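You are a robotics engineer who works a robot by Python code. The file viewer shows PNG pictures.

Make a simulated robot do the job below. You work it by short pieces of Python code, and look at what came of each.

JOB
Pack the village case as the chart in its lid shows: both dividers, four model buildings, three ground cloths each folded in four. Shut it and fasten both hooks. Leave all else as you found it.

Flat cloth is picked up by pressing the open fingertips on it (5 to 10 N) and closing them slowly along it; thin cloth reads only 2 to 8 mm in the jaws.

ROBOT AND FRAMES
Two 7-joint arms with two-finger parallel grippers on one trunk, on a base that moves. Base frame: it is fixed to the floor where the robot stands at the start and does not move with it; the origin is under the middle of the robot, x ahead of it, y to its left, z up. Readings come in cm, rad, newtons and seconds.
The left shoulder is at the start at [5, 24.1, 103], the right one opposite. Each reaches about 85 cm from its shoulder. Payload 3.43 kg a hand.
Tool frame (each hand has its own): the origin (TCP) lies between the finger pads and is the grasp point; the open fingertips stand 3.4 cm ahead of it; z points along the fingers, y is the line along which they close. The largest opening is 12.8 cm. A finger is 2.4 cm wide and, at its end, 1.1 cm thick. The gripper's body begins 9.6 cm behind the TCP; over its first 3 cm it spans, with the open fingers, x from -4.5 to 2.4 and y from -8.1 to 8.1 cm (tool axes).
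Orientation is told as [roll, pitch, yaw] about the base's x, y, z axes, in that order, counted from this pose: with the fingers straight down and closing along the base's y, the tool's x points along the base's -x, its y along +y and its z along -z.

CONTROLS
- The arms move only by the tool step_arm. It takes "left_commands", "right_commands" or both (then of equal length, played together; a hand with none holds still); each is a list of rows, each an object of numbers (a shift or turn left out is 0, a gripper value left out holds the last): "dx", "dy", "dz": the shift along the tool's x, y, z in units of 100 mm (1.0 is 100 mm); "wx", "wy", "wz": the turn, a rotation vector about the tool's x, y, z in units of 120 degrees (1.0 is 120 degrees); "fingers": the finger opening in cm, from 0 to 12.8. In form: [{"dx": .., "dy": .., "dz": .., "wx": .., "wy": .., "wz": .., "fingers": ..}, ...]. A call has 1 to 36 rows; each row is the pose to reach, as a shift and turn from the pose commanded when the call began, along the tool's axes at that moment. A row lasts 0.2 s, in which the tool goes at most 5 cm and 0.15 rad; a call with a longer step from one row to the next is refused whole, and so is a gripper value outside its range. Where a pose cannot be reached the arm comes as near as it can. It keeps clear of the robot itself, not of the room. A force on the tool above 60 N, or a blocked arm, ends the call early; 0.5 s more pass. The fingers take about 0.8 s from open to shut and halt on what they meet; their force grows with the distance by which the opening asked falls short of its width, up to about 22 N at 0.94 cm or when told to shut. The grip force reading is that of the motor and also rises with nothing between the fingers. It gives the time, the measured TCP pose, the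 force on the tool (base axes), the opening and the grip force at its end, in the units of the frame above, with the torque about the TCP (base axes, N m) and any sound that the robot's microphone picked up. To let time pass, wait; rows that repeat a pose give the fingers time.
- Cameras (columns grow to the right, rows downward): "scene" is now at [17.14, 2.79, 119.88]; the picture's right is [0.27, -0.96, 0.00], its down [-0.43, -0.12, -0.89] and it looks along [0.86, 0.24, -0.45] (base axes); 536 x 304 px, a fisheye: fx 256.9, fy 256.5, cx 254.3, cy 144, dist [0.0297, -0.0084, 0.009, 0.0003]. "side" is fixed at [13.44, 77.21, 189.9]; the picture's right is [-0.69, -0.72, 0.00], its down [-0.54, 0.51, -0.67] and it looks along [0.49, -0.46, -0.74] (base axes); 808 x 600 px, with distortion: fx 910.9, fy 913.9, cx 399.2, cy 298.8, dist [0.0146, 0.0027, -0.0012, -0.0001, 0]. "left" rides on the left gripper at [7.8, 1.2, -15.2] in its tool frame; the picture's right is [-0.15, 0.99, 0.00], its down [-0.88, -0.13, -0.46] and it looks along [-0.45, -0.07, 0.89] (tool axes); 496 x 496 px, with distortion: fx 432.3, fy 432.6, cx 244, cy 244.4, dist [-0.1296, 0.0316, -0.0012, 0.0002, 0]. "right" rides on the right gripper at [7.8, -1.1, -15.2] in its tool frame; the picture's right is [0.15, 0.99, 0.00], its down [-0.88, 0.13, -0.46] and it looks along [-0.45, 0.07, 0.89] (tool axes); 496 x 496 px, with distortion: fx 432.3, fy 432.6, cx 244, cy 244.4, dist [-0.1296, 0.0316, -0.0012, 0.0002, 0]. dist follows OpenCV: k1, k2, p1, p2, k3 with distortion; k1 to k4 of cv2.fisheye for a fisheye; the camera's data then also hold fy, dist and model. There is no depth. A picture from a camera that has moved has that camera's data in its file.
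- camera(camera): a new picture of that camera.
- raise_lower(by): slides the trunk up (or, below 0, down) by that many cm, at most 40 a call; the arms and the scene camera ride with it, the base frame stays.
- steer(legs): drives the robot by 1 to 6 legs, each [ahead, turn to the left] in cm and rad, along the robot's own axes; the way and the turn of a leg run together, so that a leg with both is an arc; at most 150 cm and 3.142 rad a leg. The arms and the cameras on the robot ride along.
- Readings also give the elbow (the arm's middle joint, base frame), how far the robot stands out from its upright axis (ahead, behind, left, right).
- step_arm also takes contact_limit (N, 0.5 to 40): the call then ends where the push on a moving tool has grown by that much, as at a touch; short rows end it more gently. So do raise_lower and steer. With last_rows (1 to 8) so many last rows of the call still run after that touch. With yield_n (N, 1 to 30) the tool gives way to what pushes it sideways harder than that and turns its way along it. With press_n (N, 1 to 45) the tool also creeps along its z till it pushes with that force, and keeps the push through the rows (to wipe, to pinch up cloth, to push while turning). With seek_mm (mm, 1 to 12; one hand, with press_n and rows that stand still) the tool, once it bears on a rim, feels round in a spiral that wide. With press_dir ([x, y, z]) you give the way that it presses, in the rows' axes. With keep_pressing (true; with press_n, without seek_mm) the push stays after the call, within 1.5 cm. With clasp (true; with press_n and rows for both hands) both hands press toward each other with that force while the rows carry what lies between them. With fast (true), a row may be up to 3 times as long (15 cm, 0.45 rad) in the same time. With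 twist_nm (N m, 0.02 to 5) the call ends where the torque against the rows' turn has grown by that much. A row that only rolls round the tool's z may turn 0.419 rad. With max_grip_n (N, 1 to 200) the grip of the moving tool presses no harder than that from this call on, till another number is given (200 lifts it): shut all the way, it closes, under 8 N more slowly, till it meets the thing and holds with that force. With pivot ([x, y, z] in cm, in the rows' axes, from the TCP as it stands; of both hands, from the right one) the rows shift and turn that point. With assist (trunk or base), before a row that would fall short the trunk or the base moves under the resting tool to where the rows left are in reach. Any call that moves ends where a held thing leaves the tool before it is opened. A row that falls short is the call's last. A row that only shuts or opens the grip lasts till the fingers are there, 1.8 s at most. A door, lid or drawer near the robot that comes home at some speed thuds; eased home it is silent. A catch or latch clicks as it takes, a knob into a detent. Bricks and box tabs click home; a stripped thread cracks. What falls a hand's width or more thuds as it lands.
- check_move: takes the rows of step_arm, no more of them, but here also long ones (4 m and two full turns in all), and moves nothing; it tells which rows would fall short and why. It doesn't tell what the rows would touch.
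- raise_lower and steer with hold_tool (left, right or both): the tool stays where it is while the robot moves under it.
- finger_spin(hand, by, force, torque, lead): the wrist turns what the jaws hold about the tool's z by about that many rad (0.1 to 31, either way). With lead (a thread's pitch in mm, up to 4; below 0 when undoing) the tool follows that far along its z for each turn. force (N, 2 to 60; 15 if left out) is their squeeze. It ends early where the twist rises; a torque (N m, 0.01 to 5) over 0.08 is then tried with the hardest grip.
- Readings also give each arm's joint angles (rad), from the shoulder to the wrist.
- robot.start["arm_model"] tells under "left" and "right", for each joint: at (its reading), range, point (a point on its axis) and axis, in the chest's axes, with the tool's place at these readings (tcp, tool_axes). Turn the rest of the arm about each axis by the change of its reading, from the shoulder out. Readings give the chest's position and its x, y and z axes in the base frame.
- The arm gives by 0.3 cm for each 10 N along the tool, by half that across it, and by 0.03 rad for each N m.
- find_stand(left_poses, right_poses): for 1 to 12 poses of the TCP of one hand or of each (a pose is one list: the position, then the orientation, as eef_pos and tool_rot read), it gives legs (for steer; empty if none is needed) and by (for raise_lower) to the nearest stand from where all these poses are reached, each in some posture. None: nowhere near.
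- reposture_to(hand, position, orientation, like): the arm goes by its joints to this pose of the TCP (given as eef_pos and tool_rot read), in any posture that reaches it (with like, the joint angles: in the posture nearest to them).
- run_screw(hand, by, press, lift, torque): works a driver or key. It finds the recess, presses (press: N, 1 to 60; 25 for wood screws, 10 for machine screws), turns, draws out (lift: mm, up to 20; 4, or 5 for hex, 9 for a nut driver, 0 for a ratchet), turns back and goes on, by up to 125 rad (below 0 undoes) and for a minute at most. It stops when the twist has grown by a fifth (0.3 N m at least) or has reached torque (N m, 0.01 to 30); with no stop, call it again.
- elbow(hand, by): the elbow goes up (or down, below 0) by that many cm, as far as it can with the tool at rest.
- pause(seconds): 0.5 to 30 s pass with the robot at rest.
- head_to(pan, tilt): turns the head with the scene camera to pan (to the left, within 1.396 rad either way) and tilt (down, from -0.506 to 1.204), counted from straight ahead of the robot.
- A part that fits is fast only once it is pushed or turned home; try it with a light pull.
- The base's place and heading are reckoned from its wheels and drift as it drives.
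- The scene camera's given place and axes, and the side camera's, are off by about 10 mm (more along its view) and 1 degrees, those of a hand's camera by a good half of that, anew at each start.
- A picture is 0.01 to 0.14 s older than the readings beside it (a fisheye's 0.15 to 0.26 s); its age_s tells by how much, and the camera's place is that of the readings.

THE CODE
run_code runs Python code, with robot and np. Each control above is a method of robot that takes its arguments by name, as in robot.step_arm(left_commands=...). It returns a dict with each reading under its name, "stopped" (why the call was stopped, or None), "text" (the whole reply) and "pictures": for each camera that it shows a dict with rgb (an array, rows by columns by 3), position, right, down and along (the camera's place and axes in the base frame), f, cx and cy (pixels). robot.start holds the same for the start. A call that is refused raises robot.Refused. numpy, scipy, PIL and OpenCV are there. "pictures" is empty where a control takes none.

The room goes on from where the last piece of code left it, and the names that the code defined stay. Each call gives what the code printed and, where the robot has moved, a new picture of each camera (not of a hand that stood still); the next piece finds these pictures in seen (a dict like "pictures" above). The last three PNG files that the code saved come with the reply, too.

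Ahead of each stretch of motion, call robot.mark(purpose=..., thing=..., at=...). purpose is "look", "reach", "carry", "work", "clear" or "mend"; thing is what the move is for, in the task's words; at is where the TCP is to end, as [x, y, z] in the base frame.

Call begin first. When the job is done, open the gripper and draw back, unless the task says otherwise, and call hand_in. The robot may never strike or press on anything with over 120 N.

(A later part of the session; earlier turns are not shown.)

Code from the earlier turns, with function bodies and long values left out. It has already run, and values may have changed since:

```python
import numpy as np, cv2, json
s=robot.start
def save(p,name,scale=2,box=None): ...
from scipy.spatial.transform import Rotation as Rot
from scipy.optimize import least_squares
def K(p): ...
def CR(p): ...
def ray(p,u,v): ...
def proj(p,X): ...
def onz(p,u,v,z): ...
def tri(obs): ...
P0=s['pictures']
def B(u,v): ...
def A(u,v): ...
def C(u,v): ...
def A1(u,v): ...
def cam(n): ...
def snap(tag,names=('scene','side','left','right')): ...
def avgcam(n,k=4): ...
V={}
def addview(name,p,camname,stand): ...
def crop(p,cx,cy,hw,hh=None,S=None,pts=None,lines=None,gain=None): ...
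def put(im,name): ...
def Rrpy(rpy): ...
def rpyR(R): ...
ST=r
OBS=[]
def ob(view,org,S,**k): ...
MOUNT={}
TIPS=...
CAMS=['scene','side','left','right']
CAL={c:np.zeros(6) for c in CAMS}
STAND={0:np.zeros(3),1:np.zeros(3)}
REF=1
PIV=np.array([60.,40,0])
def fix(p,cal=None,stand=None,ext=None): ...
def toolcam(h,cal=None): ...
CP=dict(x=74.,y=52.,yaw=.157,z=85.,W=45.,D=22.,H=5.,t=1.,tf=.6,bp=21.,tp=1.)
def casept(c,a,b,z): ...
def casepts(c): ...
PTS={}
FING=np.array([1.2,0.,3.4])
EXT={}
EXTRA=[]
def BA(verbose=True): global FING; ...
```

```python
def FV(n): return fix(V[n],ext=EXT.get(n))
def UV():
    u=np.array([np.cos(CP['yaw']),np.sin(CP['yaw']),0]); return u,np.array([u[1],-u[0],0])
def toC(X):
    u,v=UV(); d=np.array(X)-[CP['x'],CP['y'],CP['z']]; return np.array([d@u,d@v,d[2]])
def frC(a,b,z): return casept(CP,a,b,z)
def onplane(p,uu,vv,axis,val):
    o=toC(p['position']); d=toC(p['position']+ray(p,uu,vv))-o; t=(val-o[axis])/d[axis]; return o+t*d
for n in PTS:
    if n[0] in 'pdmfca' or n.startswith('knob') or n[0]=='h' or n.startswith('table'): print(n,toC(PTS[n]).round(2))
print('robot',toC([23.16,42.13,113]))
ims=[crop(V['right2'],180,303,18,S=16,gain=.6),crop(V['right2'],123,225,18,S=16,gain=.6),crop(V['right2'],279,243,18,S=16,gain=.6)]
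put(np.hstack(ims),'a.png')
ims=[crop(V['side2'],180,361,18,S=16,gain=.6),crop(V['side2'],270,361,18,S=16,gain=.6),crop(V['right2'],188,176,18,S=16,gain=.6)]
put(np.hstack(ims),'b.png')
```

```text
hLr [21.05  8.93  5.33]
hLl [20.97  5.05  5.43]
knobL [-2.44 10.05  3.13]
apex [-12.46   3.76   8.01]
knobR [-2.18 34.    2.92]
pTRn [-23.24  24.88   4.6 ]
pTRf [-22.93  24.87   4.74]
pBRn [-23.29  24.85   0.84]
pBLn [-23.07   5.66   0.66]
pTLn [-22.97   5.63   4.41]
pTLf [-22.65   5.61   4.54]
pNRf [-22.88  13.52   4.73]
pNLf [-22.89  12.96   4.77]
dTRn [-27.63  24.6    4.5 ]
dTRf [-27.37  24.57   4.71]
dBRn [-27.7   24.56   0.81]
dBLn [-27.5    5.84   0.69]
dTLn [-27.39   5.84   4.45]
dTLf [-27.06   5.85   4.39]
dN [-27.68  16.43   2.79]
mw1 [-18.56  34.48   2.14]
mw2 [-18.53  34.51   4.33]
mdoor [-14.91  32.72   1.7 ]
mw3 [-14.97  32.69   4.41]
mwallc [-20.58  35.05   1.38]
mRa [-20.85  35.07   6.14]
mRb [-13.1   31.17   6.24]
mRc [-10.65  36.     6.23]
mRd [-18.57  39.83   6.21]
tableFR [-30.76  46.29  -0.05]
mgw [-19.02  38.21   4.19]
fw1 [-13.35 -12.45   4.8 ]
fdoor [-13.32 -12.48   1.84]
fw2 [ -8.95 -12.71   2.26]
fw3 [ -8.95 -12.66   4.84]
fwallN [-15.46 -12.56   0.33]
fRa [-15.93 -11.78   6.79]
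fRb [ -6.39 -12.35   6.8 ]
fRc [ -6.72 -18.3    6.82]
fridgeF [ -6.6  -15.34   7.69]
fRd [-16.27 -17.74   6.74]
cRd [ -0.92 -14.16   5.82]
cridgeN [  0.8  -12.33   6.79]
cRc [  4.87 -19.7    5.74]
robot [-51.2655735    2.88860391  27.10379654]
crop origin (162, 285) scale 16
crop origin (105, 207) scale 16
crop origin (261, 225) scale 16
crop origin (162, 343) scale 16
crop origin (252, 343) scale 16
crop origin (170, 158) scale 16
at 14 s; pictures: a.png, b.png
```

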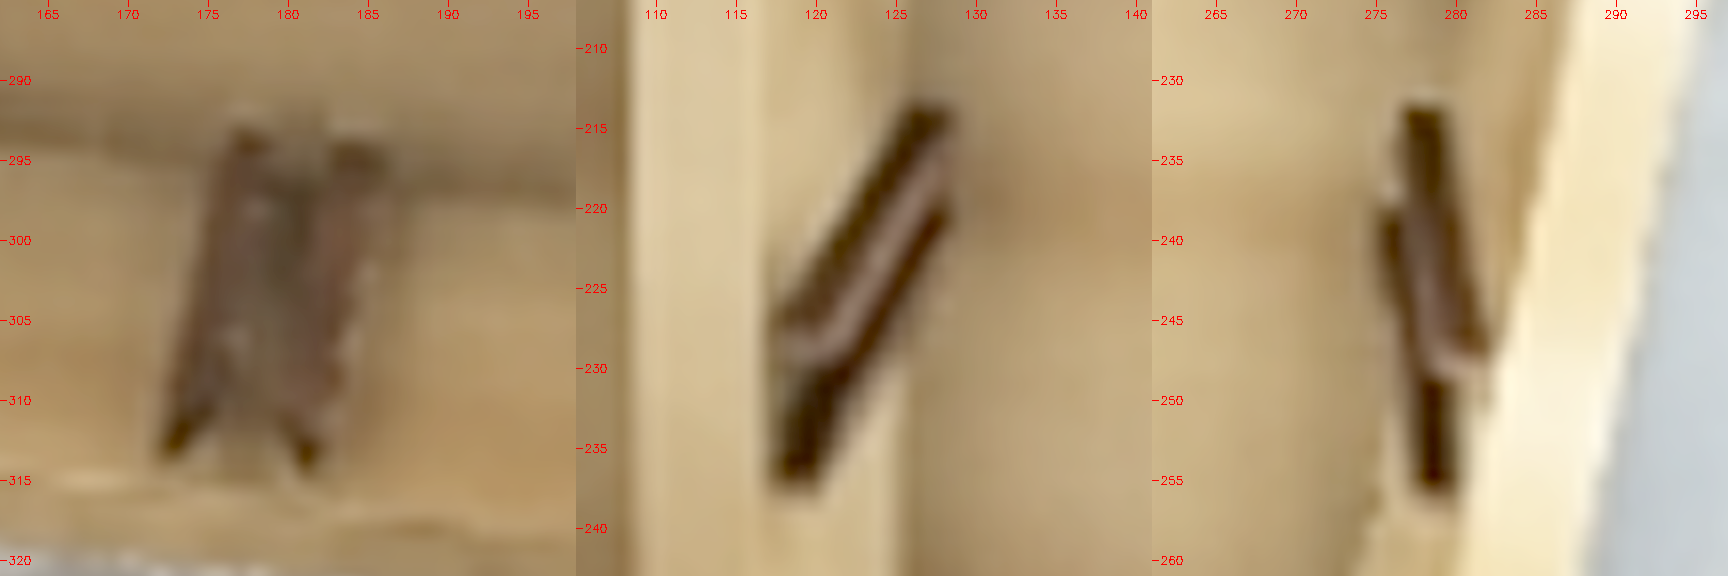

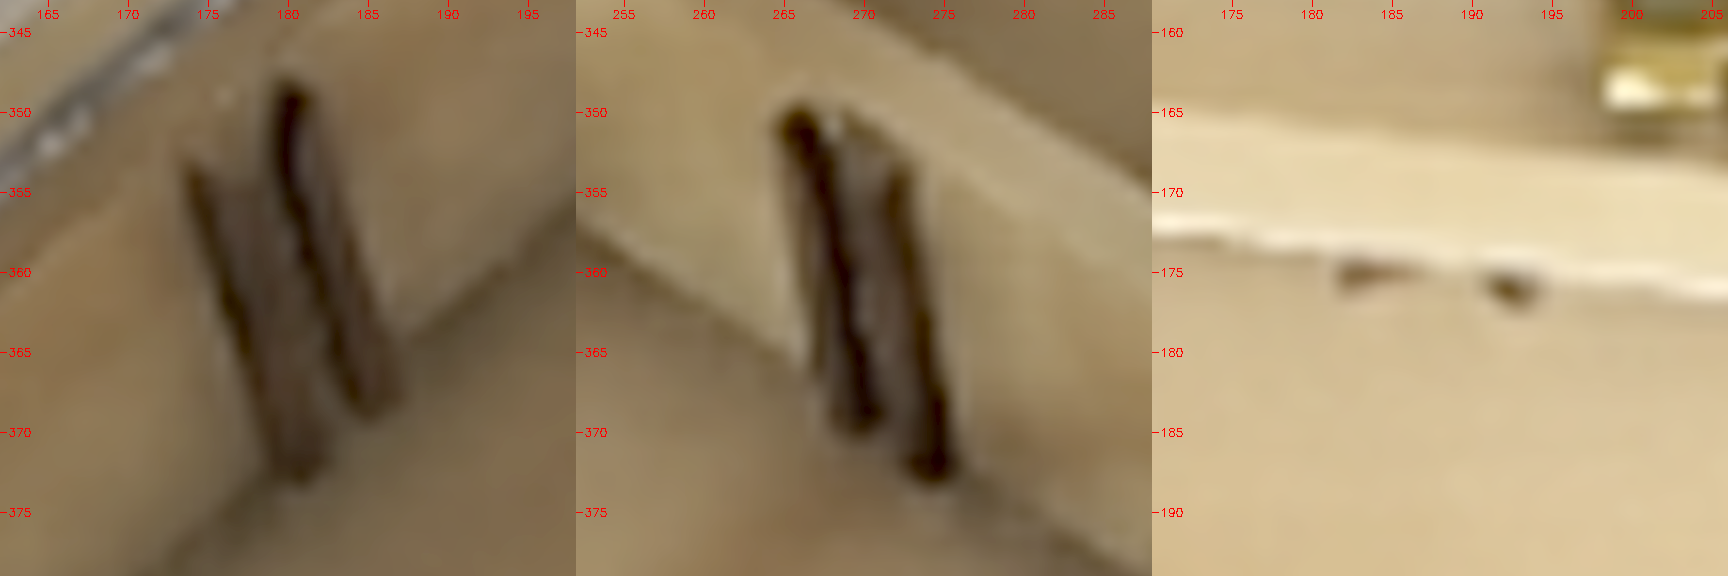

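```python
p=FV('right2'); D=CP['D'];t=CP['t']
print('back guide',onplane(p,172.3,314,0,D-t-.4),onplane(p,181.5,314.8,0,D-t-.4),onplane(p,181.2,293.7,0,D-t-.4))
print('front guide',onplane(p,181.8,176.3,0,t+.4),onplane(p,193.8,177.3,0,t+.4))
print('part guide',onplane(p,118.7,237.5,1,CP['bp']-.2),onplane(p,118.5,227.5,1,CP['bp']-.2),onplane(p,127,213.5,1,CP['bp']-.2))
print('left guide',onplane(p,278.7,256.3,1,t+.2),onplane(p,280.5,247,1,t+.2),onplane(p,278,231.5,1,t+.2))
q=FV('side1')
print('side back',onplane(q,173.8,353,0,D-t-.2),onplane(q,180.2,348,0,D-t-.2))
print('side part',onplane(q,265.8,349.7,1,CP['bp']-.2),onplane(q,272.3,353.3,1,CP['bp']-.2))
# lid
lid=dict(LTLi=(B(120,630),(FV('scene2'),)),)
put(crop(V['side1'],160,250,160,160,S=4),'a.png')
put(crop(V['scene2'],340,45,100,45,S=8,gain=.7),'b.png')
put(crop(V['scene0b'],415,70,80,65,S=8,gain=.7),'c.png')
```

```text
back guide [19.33967003 13.14024987  5.7932151 ] [19.33967003 11.97387593  5.74802076] [19.33967003 12.56745563  1.07512055]
front guide [ 1.27725328 13.22508712  5.10340835] [ 1.27725328 11.92590163  4.95612328]
part guide [ 9.64640382 20.08080836  5.15583278] [ 8.29553804 20.08080836  5.25554202] [ 8.36812647 20.08080836  1.01840599]
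left guide [9.73482122 1.07725328 5.05959928] [8.48013749 1.07725328 5.04378658] [8.38811419 1.07725328 1.02169188]
side back [19.53967003 11.8523893   5.61562778] [19.53967003 13.07280347  5.52988756]
side part [ 9.56620802 20.08080836  5.41308271] [ 8.31438801 20.08080836  5.50996131]
crop origin (0, 90) scale 4
crop origin (240, 0) scale 8
crop origin (335, 5) scale 8
at 14 s; pictures: a.png, b.png, c.png
```

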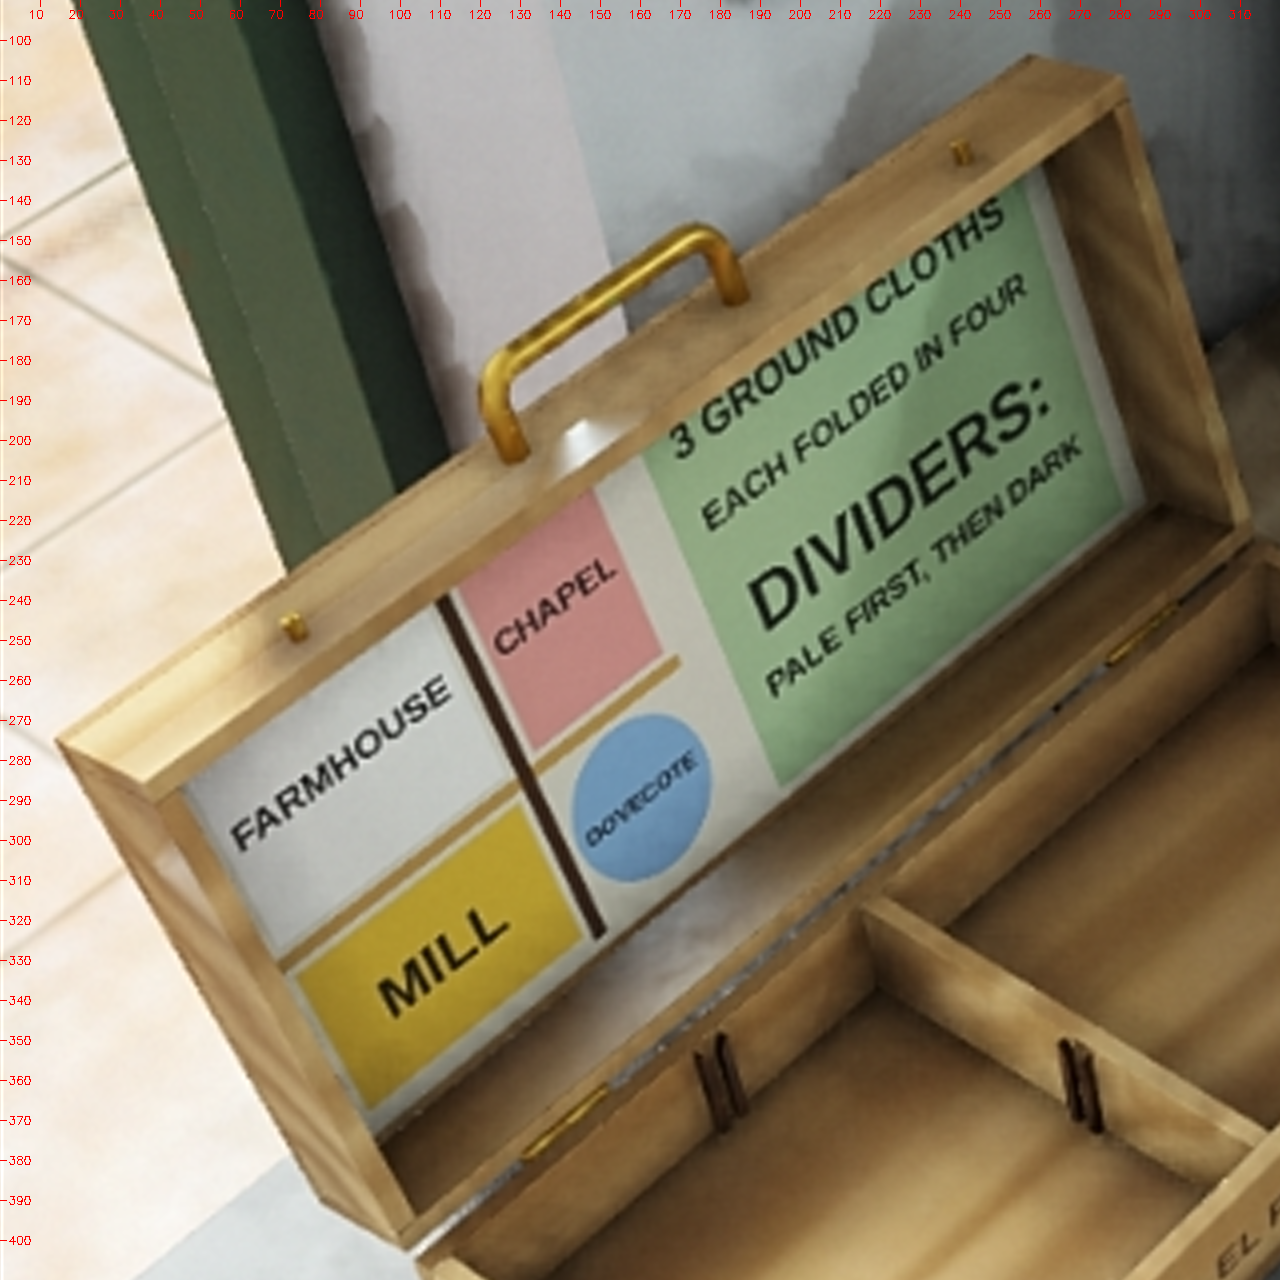

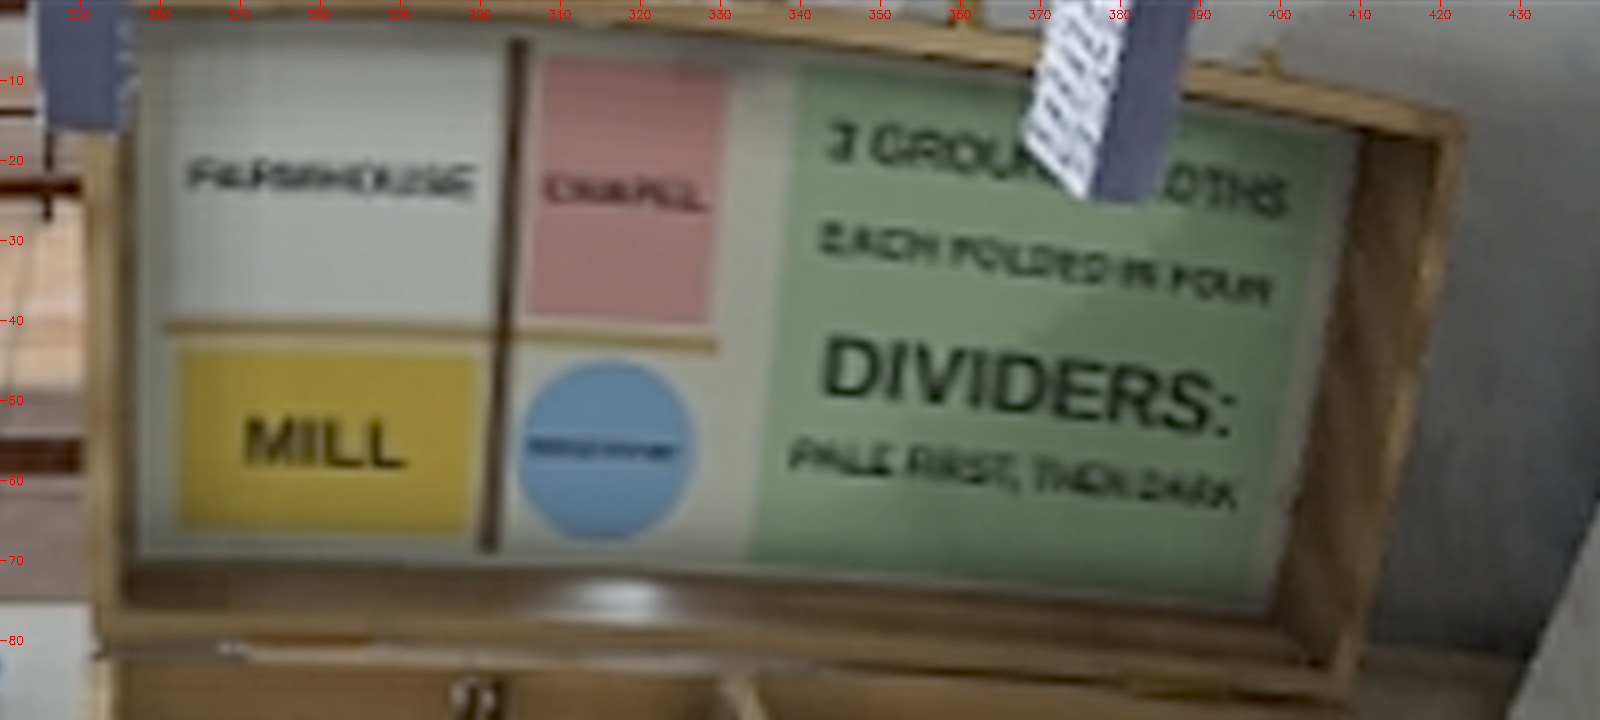

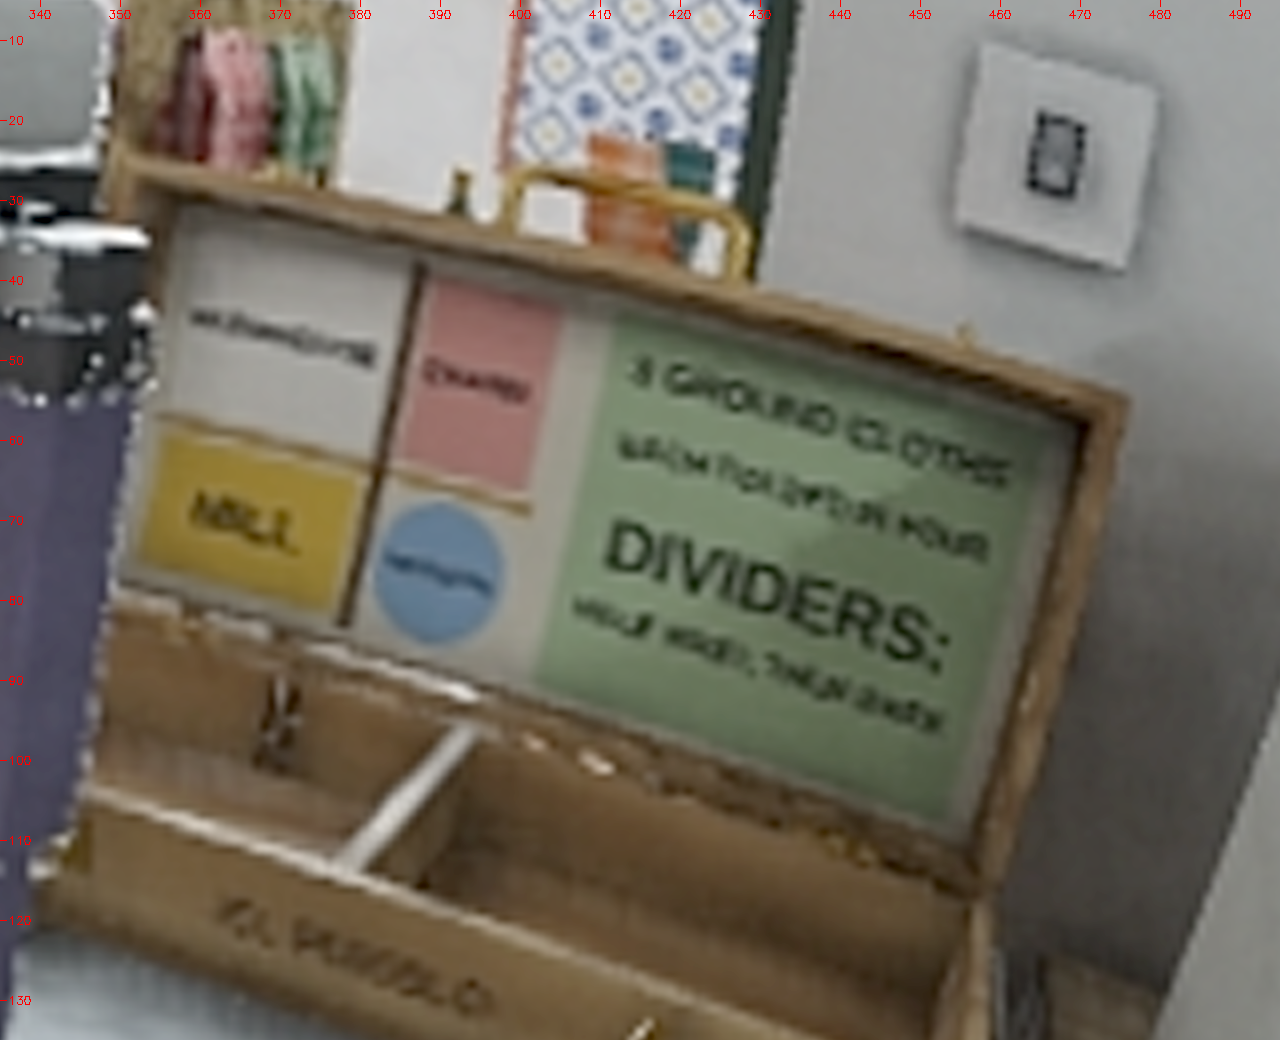

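```python
ob('side1',(0,90),4,lidTR=(1126,76),lidTRi=(1113,109),lidTL=(144,783),lidTLb=(53,738),lidTRb=(1031,53),pinR=(959,146),pinL=(289,619),hdl=(598,297),chX=(528,777))
ob('scene2',(240,0),8,lidTR=(1466,117),lidTRi=(1443,140),pinR=(1270,50),chX=(503,336))
ob('scene0b',(335,5),8,lidTR=(1131,398),lidTRi=(1100,420),lidTL=(108,150),pinR=(965,328),hdl=(628,193),chX=(377,467))
sol=BA(False)
for n in 'lidTR lidTRi lidTL pinR hdl chX'.split(): print(n,toC(PTS[n]).round(2))
print('lidTLb',onplane(FV('side1'),53/4,90+738/4,1,0))
DOWN=np.diag([-1.,1,-1])
def Rz(a): return Rot.from_rotvec([0,0,a]).as_matrix()
def Ry(a): return Rot.from_rotvec([0,a,0]).as_matrix()
def Rx(a): return Rot.from_rotvec([a,0,0]).as_matrix()
rad=np.radians
def RC(yaw=0,tilt=0,az=0):
    """tool down with yaw (deg, case frame); then fingers leaned by tilt toward azimuth az (deg, 0=away from robot, 90=left)"""
    return Rz(CP['yaw'])@Rz(rad(az))@Ry(-rad(tilt))@Rz(-rad(az))@Rz(rad(yaw))@DOWN
CMD={}
def meas(h,r=None):
    r=r or ST; return np.array(r[h+'_eef_pos'],float),Rrpy(r[h+'_tool_rot'])
def angd(A,B): return np.linalg.norm(Rot.from_matrix(A.T@B).as_rotvec())
def sync(force=False):
    for h in ('left','right'):
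        p,R=meas(h)
        if force or h not in CMD or np.linalg.norm(CMD[h][0]-p)>0.35 or angd(CMD[h][1],R)>0.025: CMD[h]=(p,R)
sync()
FW={'left':12.8,'right':12.8}
def plan(W,v=3.5,w=0.135,sm=3,start=None):
    """W: {hand:[(pos,R,fingers),...]} equal lengths; a 4th item gives the speed of that leg"""
    hs=list(W); n=len(W[hs[0]]); K_={}
    for h in hs:
        p0,R0=(start or CMD)[h][:2]; L=[(np.array(p0,float),R0,FW[h])]
        for x in W[h]:
            L.append((L[-1][0] if x[0] is None else np.array(x[0],float),L[-1][1] if x[1] is None else x[1],L[-1][2] if len(x)<3 or x[2] is None else x[2]))
        K_[h]=L
    T=[0.]
    for i in range(n):
        d=0.3
        for h in hs:
            vi=W[h][i][3] if len(W[h][i])>3 else v
            d=max(d,np.linalg.norm(K_[h][i+1][0]-K_[h][i][0])/vi,angd(K_[h][i][1],K_[h][i+1][1])/w)
        T.append(T[-1]+d)
    N=int(np.ceil(T[-1]-1e-6)); T=np.array(T)*N/T[-1]; out={}
    sub=5
    for h in hs:
        L=K_[h]
        def at(t):
            t=min(max(t,0),N); i=min(np.searchsorted(T,t,'right')-1,n-1); f=(t-T[i])/(T[i+1]-T[i])
            return L[i][0]*(1-f)+L[i+1][0]*f, L[i][1]@Rot.from_rotvec(f*Rot.from_matrix(L[i][1].T@L[i+1][1]).as_rotvec()).as_matrix(), L[i][2]*(1-f)+L[i+1][2]*f
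        rows=[]
        for k in range(1,N+sm):
            ss=[at(k-d) for d in np.linspace(0,sm-1,(sm-1)*sub+1)]
            rows.append((np.mean([x[0] for x in ss],0),Rot.from_matrix([x[1] for x in ss]).mean().as_matrix(),float(np.mean([x[2] for x in ss]))))
        out[h]=rows
    return out
def torows(h,poses,base=None):
    p0,R0=base or CMD[h]; rows=[]; prev=np.zeros(3)
    for p,R,f in poses:
        d=R0.T@(p-p0)/10; rv=Rot.from_matrix(R0.T@R).as_rotvec(); a=np.linalg.norm(rv)
        if a>1e-6:
            alt=rv*(1-2*np.pi/a)
            if np.linalg.norm(alt-prev)<np.linalg.norm(rv-prev): rv=alt
        prev=rv; rv=rv/rad(120)
        row=dict(dx=float(d[0]),dy=float(d[1]),dz=float(d[2]),wx=float(rv[0]),wy=float(rv[1]),wz=float(rv[2]))
        if f is not None: row['fingers']=round(float(np.clip(f,0,12.8)),2)
        rows.append(row)
    return rows
def chk(W,**k):
    P=plan(W,**k); n=len(next(iter(P.values()))); idx=sorted(set(np.linspace(0,n-1,min(n,36)).round().astype(int)))
    r=robot.check_move(**{h+'_commands':torows(h,[P[h][i] for i in idx]) for h in P}); print(n,'rows:',r['text']); return r
def rep(hs=('left','right')):
    print('t',ST['t'],'stopped:',ST['stopped'],[l for l in ST['text'].split('\n') if any(k in l.lower() for k in('sound','click','thud','short','heard','micro'))])
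    for h in hs:
        p,R=meas(h); e=rpyR(Rz(-CP['yaw'])@R)
        print(h,'C',toC(p).round(2),'rpy',np.degrees(e).round(1),'F',ST[h+'_contact_force'],'w',ST[h+'_width'],'g',ST[h+'_grip_force'],'q',ST[h+'_joint angles'],'elb',toC(ST[h+'_elbow']).round(0))
def run(P,quiet=False,**kw):
    global ST
    n=len(next(iter(P.values()))); nc=int(np.ceil(n/36)); edges=np.linspace(0,n,nc+1).round().astype(int)
    for i,j in zip(edges[:-1],edges[1:]):
        ST=robot.step_arm(**{h+'_commands':torows(h,P[h][i:j]) for h in P},**kw)
        for h in P:
            CMD[h]=P[h][j-1][:2]
            if P[h][j-1][2] is not None: FW[h]=P[h][j-1][2]
        if ST['stopped'] or 'press_n' in kw or 'yield_n' in kw:
            for h in P: CMD[h]=meas(h)
        else:
            for h in P:
                p,R=meas(h); e=np.linalg.norm(p-CMD[h][0])
                if e>0.35 or angd(R,CMD[h][1])>0.025: print('  off',h,round(e,2),round(angd(R,CMD[h][1]),3))
                if 'short' in ST['text'] and e>0.35: CMD[h]=(p,R)
        if ST['stopped']: break
    if not quiet: rep(tuple(P))
    return ST
def go(W,v=3.5,w=0.135,sm=3,**kw): return run(plan(W,v,w,sm),**kw)
def grip(f,n=1,**kw):
    return run({h:[(CMD[h][0],CMD[h][1],x)]*n for h,x in f.items()},**kw)
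def mark(purpose,thing,at): robot.mark(purpose=purpose,thing=thing,at=[round(float(x),1) for x in at])
rep()
pc=toC((PTS['pTRn']+PTS['pTRf']+PTS['pTLn']+PTS['pTLf'])/4); print(pc)
chk({'right':[(frC(-22.9,15.25,13),RC(-90),2.6),(frC(-22.9,15.25,6.3),RC(-90),2.6),(frC(-22.9,15.25,13),RC(-90)),(frC(-7,13,16),RC(-180)),(frC(9,10.6,13),RC(-270)),(frC(9,10.6,6.3),RC(-270))]})
```

```text
lidTR [25.19 44.2  25.9 ]
lidTRi [25.21 43.38 24.89]
lidTL [24.65 -0.3  26.41]
pinR [26.64 37.04 26.45]
hdl [28.56 22.1  28.42]
chX [26.92 13.2  13.94]
lidTLb [30.12431208  0.         24.82379693]
t 14.0 stopped: None []
left C [-11.04 -28.3   28.98] rpy [ 0.1 -0.1 -0.1] F [-0.7, -0.9, -0.8] w 12.82 g 0.0 q [-0.333, 2.332, 0.698, 1.676, 2.306, -1.689, 0.555] elb [-37. -43.  48.]
right C [-7.57  8.42 35.53] rpy [ 0.1  0.  -0.6] F [1.1, -0.2, 0.1] w 12.82 g 0.0 q [2.559, 0.11, -2.117, 1.126, -0.553, 1.74, -2.321] elb [-29.  29.  52.]
[-22.95719374  15.25411317   4.57030059]
43 rows: every row is in reach
at 14 s; pictures: scene, side
```

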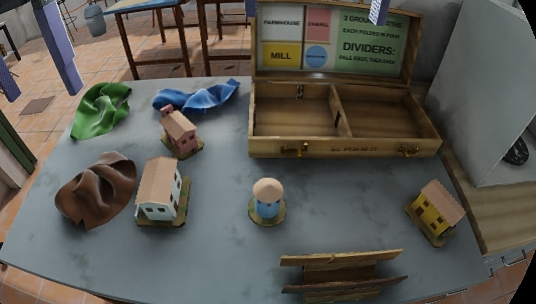

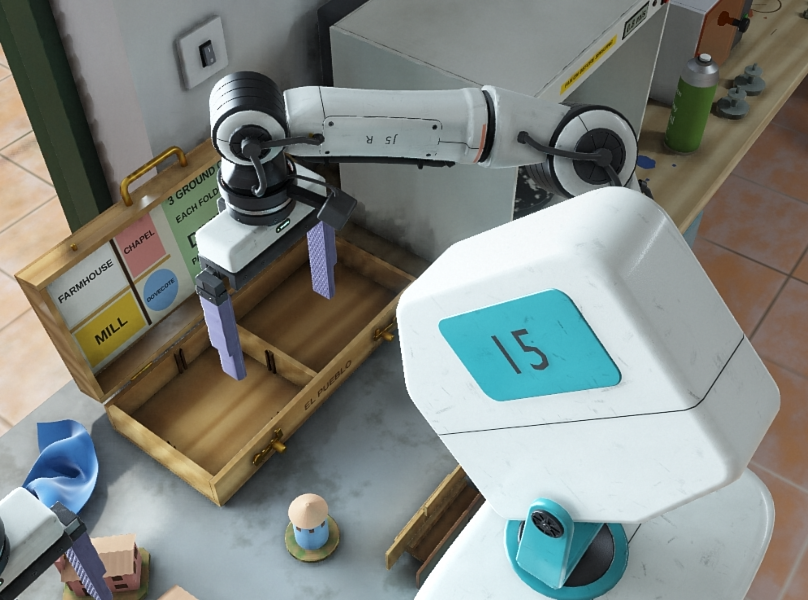

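```python
mark('reach','pale divider',frC(-22.9,15.25,6.2))
go({'right':[(frC(-22.9,15.0,12),RC(-90.7),2.6)]})
NV=[3]
def look(names,stand=None,k=3):
    i=NV[0]; NV[0]+=1
    for n in names:
        p=addview(n+str(i),avgcam(n,k),n,CUR[0] if stand is None else stand); p['st']={a:b for a,b in ST.items() if a!='pictures'}
    print('views',i); return i
CUR=[1]
i=look(['right','scene'])
def seg(p,a,b,n=8): return proj(p,np.linspace(a,b,n))
def poly(p,P,closed=True,n=8):
    P=list(P)+([P[0]] if closed else []); return [seg(p,P[i],P[i+1],n) for i in range(len(P)-1)]
p=FV('right%d'%i)
L=poly(p,[PTS[k] for k in ('pTRn','pTRf','pTLf','pTLn')])+poly(p,[PTS[k] for k in ('dTRn','dTRf','dTLf','dTLn')])
put(crop(p,248,200,150,200,S=4,lines=L,pts=proj(p,[PTS[k] for k in('pNRf','pNLf','pBRn','pBLn','dBRn','dBLn','dN')])),'a.png')
```

```text
t 17.5 stopped: None []
right C [-22.97  15.04  11.99] rpy [  0.3  -0.2 -90.5] F [-0.1, 0.4, -0.5] w 2.56 g 0.0 q [2.552, 0.499, -2.192, 2.332, -0.92, 1.045, -0.195] elb [-30.  41.  50.]
views 3
crop origin (98, 0) scale 4
at 18 s; pictures: scene, right, side, a.png
```

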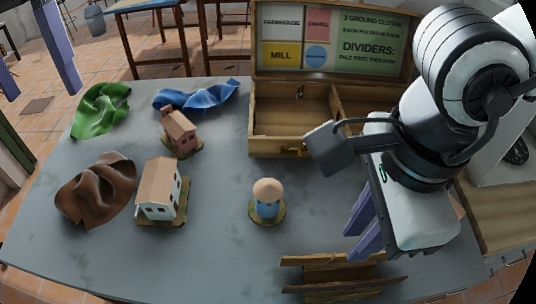

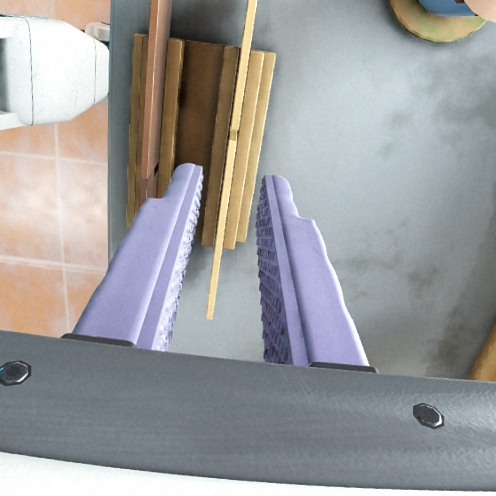

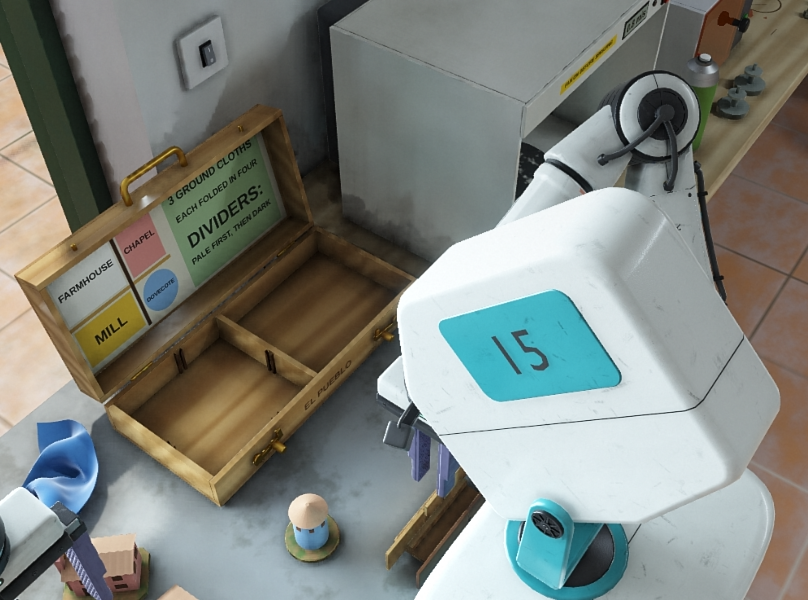

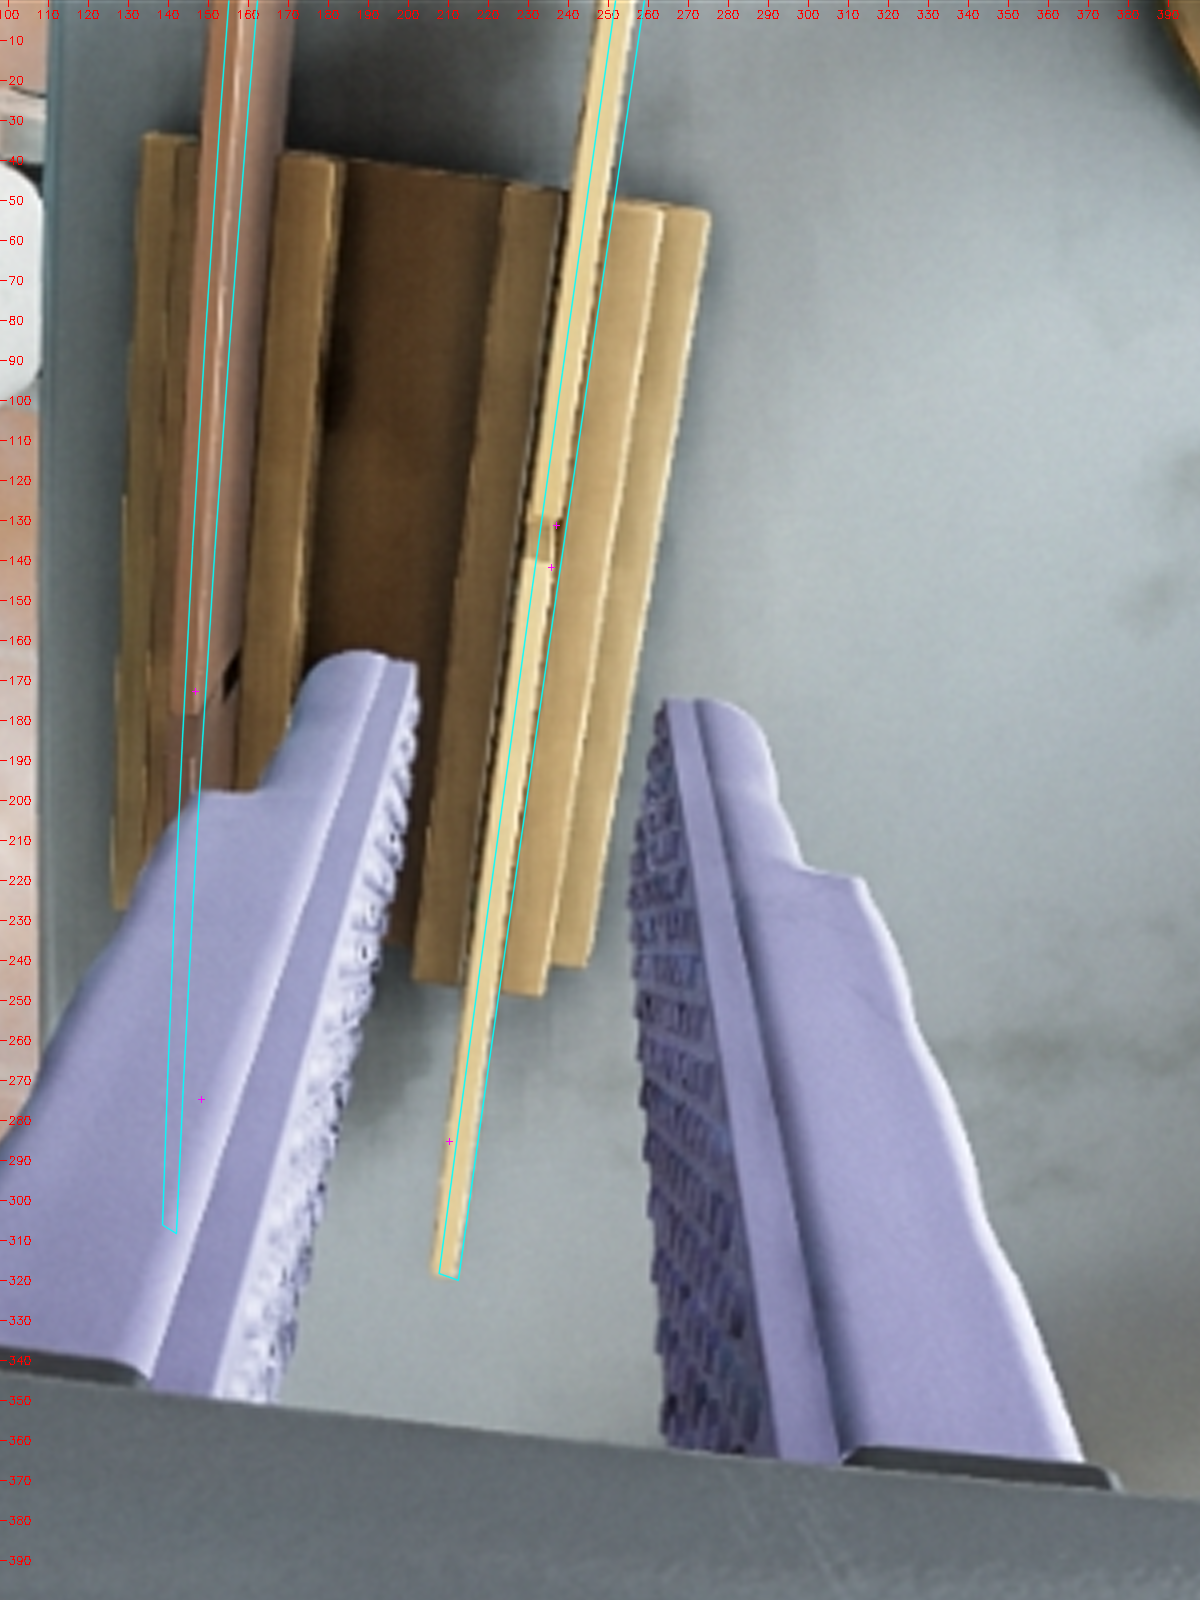

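```python
ob('right3',(98,0),4,pTRn=(432,1274),pTRf=(456,1278),pNRf=(551,562),pNLf=(561,520))
TIPS+=[('right',1,-1,2.56,98+414/4,662/4),('right',1,1,2.56,98+667/4,699/4)]
sol=BA()
put(crop(V['right3'],90,110,90,110,S=5),'a.png')
p=FV('right3')
for px in [(252,5),(236.5,100),(221,220),(209,318)]: print(onplane(p,*px,2,4.6))
for px in [(154,5),(150,100),(145.5,170)]: print(onplane(p,*px,2,4.55))
print('edge',onplane(p,111,100,2,0),onplane(p,108,260,2,0))
for z in (-10,-20,-30,-40,-50,-60): print(z,onplane(p,108,70,2,z),onplane(p,30,20,2,z),onplane(p,30,125,2,z))
for k in ('pTRn','pTRf','pTLn','pTLf','pNRf','pNLf','pBRn','pBLn'): print(k,toC(PTS[k]).round(2))
```

```text
rms 0.33888808291730005
big [('scene1', 'tableFR', array([-0.5, -1.3])), ('side1', 'pBRn', array([-0.2,  1.5]))]
scene [-0.64 -1.69 -0.82] [-0.61 -0.17 -0.08]
side [0.79 0.1  0.99] [-0.28  0.25 -1.52]
left [-0.16 -0.41  0.06] [ 0.6  -0.64  0.61]
right [-0.18  0.22  0.39] [0.48 0.53 0.94]
{0: array([ 0.0419,  0.0906, -0.0043]), 1: array([0., 0., 0.])} [1.17 0.11 3.39]
{'x': 73.231, 'y': 53.069, 'yaw': 0.158, 'z': 86.076, 'W': 44.046, 'D': 20.597, 'H': 5.449, 't': 0.876, 'tf': 0.93, 'bp': 20.27, 'tp': 0.904}
crop origin (0, 0) scale 5
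[-22.87391517   7.08729918   4.6       ]
[-23.02599811  11.46224651   4.6       ]
[-23.0596724   18.01046765   4.6       ]
[-23.07820246  24.82710735   4.6       ]
[-27.34403404   7.63573862   4.55      ]
[-27.28222063  11.99404324   4.55      ]
[-27.35314162  15.65380848   4.55      ]
edge [-30.44628605  13.06835905   0.        ] [-30.65197495  24.20984849   0.        ]
-10 [-33.40321774  12.57880374 -10.        ] [-39.74005272   9.35577557 -10.        ] [-40.18256614  17.78608382 -10.        ]
-20 [-36.1500157   13.81294457 -20.        ] [-44.22155532   9.70761444 -20.        ] [-44.78520651  20.44571434 -20.        ]
-30 [-38.89681366  15.0470854  -30.        ] [-48.70305792  10.05945331 -30.        ] [-49.38784688  23.10534485 -30.        ]
-40 [-41.64361162  16.28122623 -40.        ] [-53.18456051  10.41129219 -40.        ] [-53.99048725  25.76497537 -40.        ]
-50 [-44.39040957  17.51536706 -50.        ] [-57.66606311  10.76313106 -50.        ] [-58.59312762  28.42460589 -50.        ]
-60 [-47.13720753  18.74950789 -60.        ] [-62.14756571  11.11496993 -60.        ] [-63.19576799  31.0842364  -60.        ]
pTRn [-23.25  24.86   4.63]
pTRf [-22.89  24.85   4.7 ]
pTLn [-22.96   5.62   4.42]
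pTLf [-22.63   5.6    4.55]
pNRf [-22.8   13.49   4.61]
pNLf [-22.75  12.94   4.58]
pBRn [-23.28  24.82   0.84]
pBLn [-23.05   5.64   0.67]
at 18 s; pictures: a.png
```

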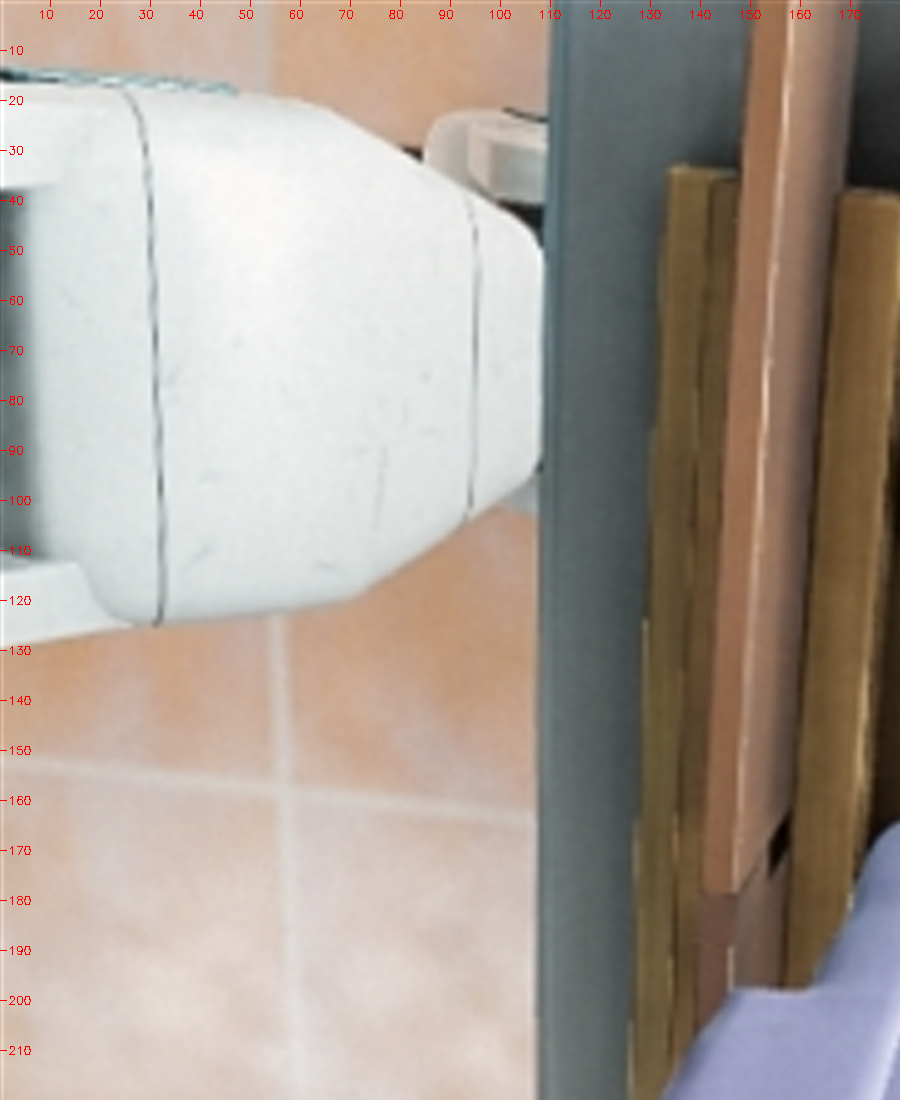

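```python
mark('reach','pale divider',frC(-23.0,15.2,6.3))
go({'right':[(frC(-23.0,15.2,6.3),RC(-90.7),2.6)]},v=2.5)
grip({'right':0})
i=look(['right','scene'])
p=FV('right%d'%i)
put(crop(p,240,200,80,200,S=4,pts=proj(p,[PTS[k] for k in('pNRf','pNLf','pBRn','pBLn','pTRn','pTRf')])),'a.png')
```

```text
t 18.9 stopped: None []
right C [-22.98  15.25   6.28] rpy [  0.2  -0.2 -90.5] F [1.3, 0.4, 0.9] w 2.56 g 0.0 q [2.457, 0.415, -2.302, 2.381, -1.098, 0.874, -0.087] elb [-27.  38.  49.]
t 19.6 stopped: None []
right C [-22.98  15.24   6.28] rpy [  0.2  -0.2 -90.5] F [1.3, 0.4, 1.0] w 0.29 g 21.4 q [2.457, 0.415, -2.302, 2.381, -1.098, 0.874, -0.087] elb [-27.  38.  49.]
views 4
crop origin (160, 0) scale 4
at 20 s; pictures: scene, right, side, a.png
```

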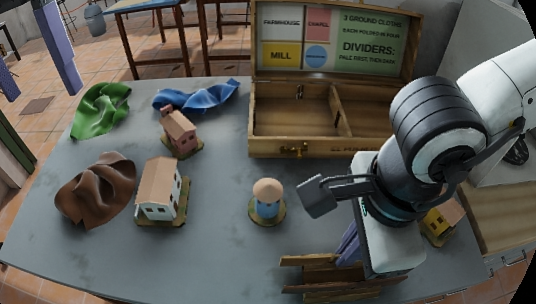

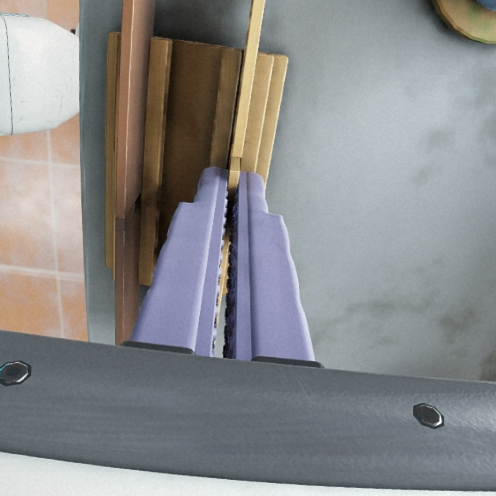

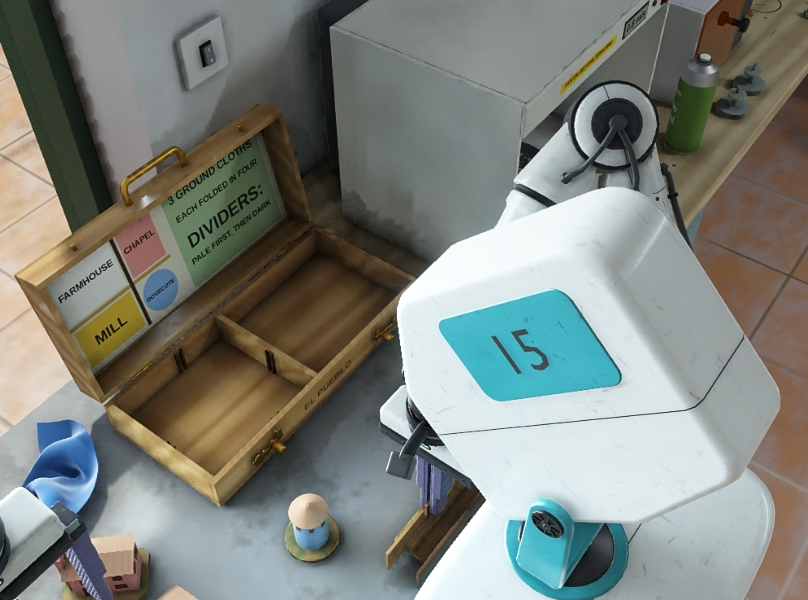

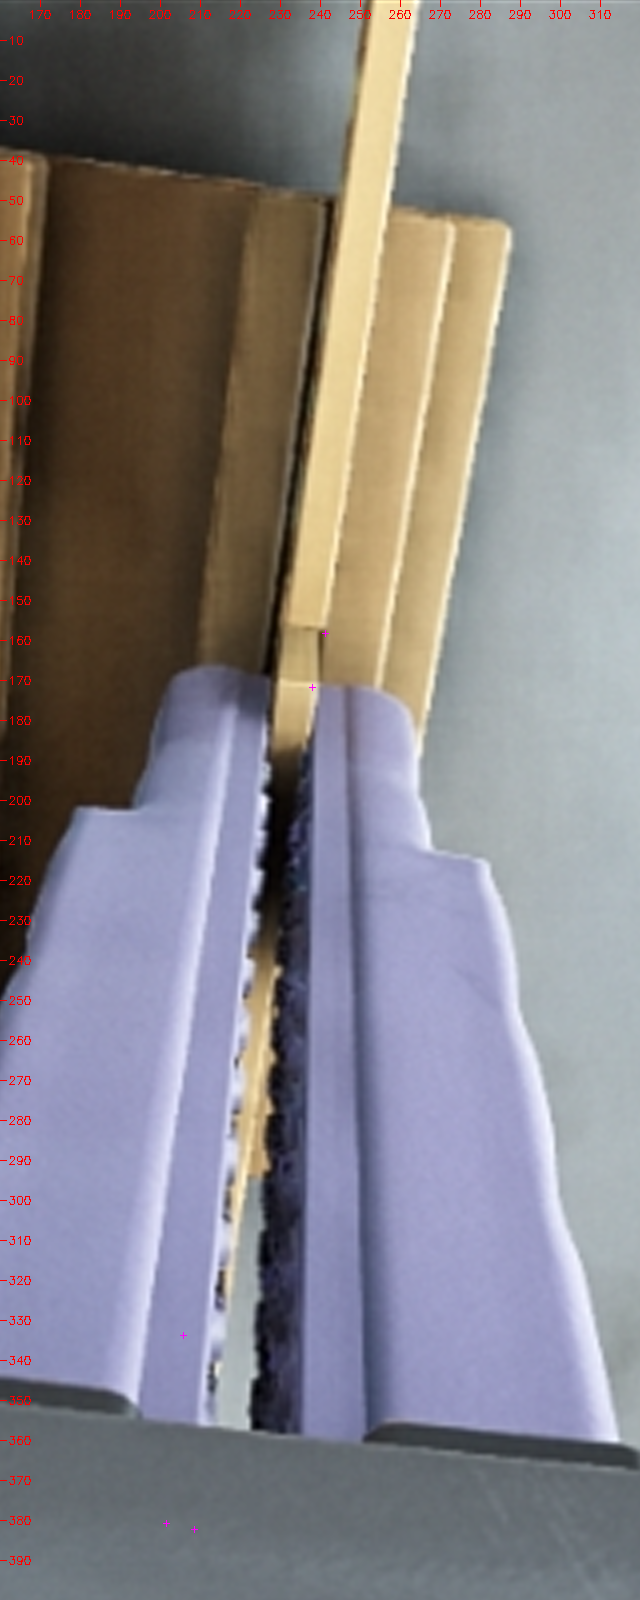

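```python
ob('right4',(160,0),4,pNRf=(317,682),pNLf=(326,629))
GP=meas('right')
mark('carry','pale divider',frC(9.03,10.57,6.45))
go({'right':[(frC(-23.0,15.2,11),RC(-90.7),0,2.5),(frC(-20,14.7,15.5),RC(-105)),(frC(-6,12.6,16),RC(-185)),(frC(8,10.7,15),RC(-264)),(frC(9.03,10.57,11.9),RC(-270),0,2.0)]},w=0.14)
i=look(['right','scene','side'])
def caselines(p):
    c=CP; W,D,H,t,tf,bp,tp=[c[k] for k in 'W D H t tf bp tp'.split()]
    L=poly(p,[frC(0,0,H),frC(D,0,H),frC(D,W,H),frC(0,W,H)],n=20)+poly(p,[frC(t,t,H),frC(D-t,t,H),frC(D-t,bp,H),frC(t,bp,H)],n=20)+poly(p,[frC(t,bp+tp,H),frC(D-t,bp+tp,H),frC(D-t,W-t,H),frC(t,W-t,H)],n=20)
    return L
p=FV('right%d'%i)
put(crop(p,248,200,248,200,S=3,lines=caselines(p)),'a.png')
put(crop(V['side%d'%i],220,380,130,140,S=5),'b.png')
put(crop(V['scene%d'%i],300,100,70,60,S=9,gain=.7),'c.png')
```

```text
t 21.7 stopped: stopped in row 9 (right hand): the held thing left the tool; the commanded pose is now the measured one []
right C [-15.33  13.96  15.66] rpy [   0.2   -0.2 -131.8] F [0.3, -0.1, 0.3] w 0.0 g 15.4 q [2.512, 0.433, -2.204, 2.014, -0.822, 1.183, 0.293] elb [-29.  39.  50.]
views 5
crop origin (0, 0) scale 3
crop origin (90, 240) scale 5
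crop origin (230, 40) scale 9
at 22 s; pictures: scene, right, side, a.png, b.png, c.png
```

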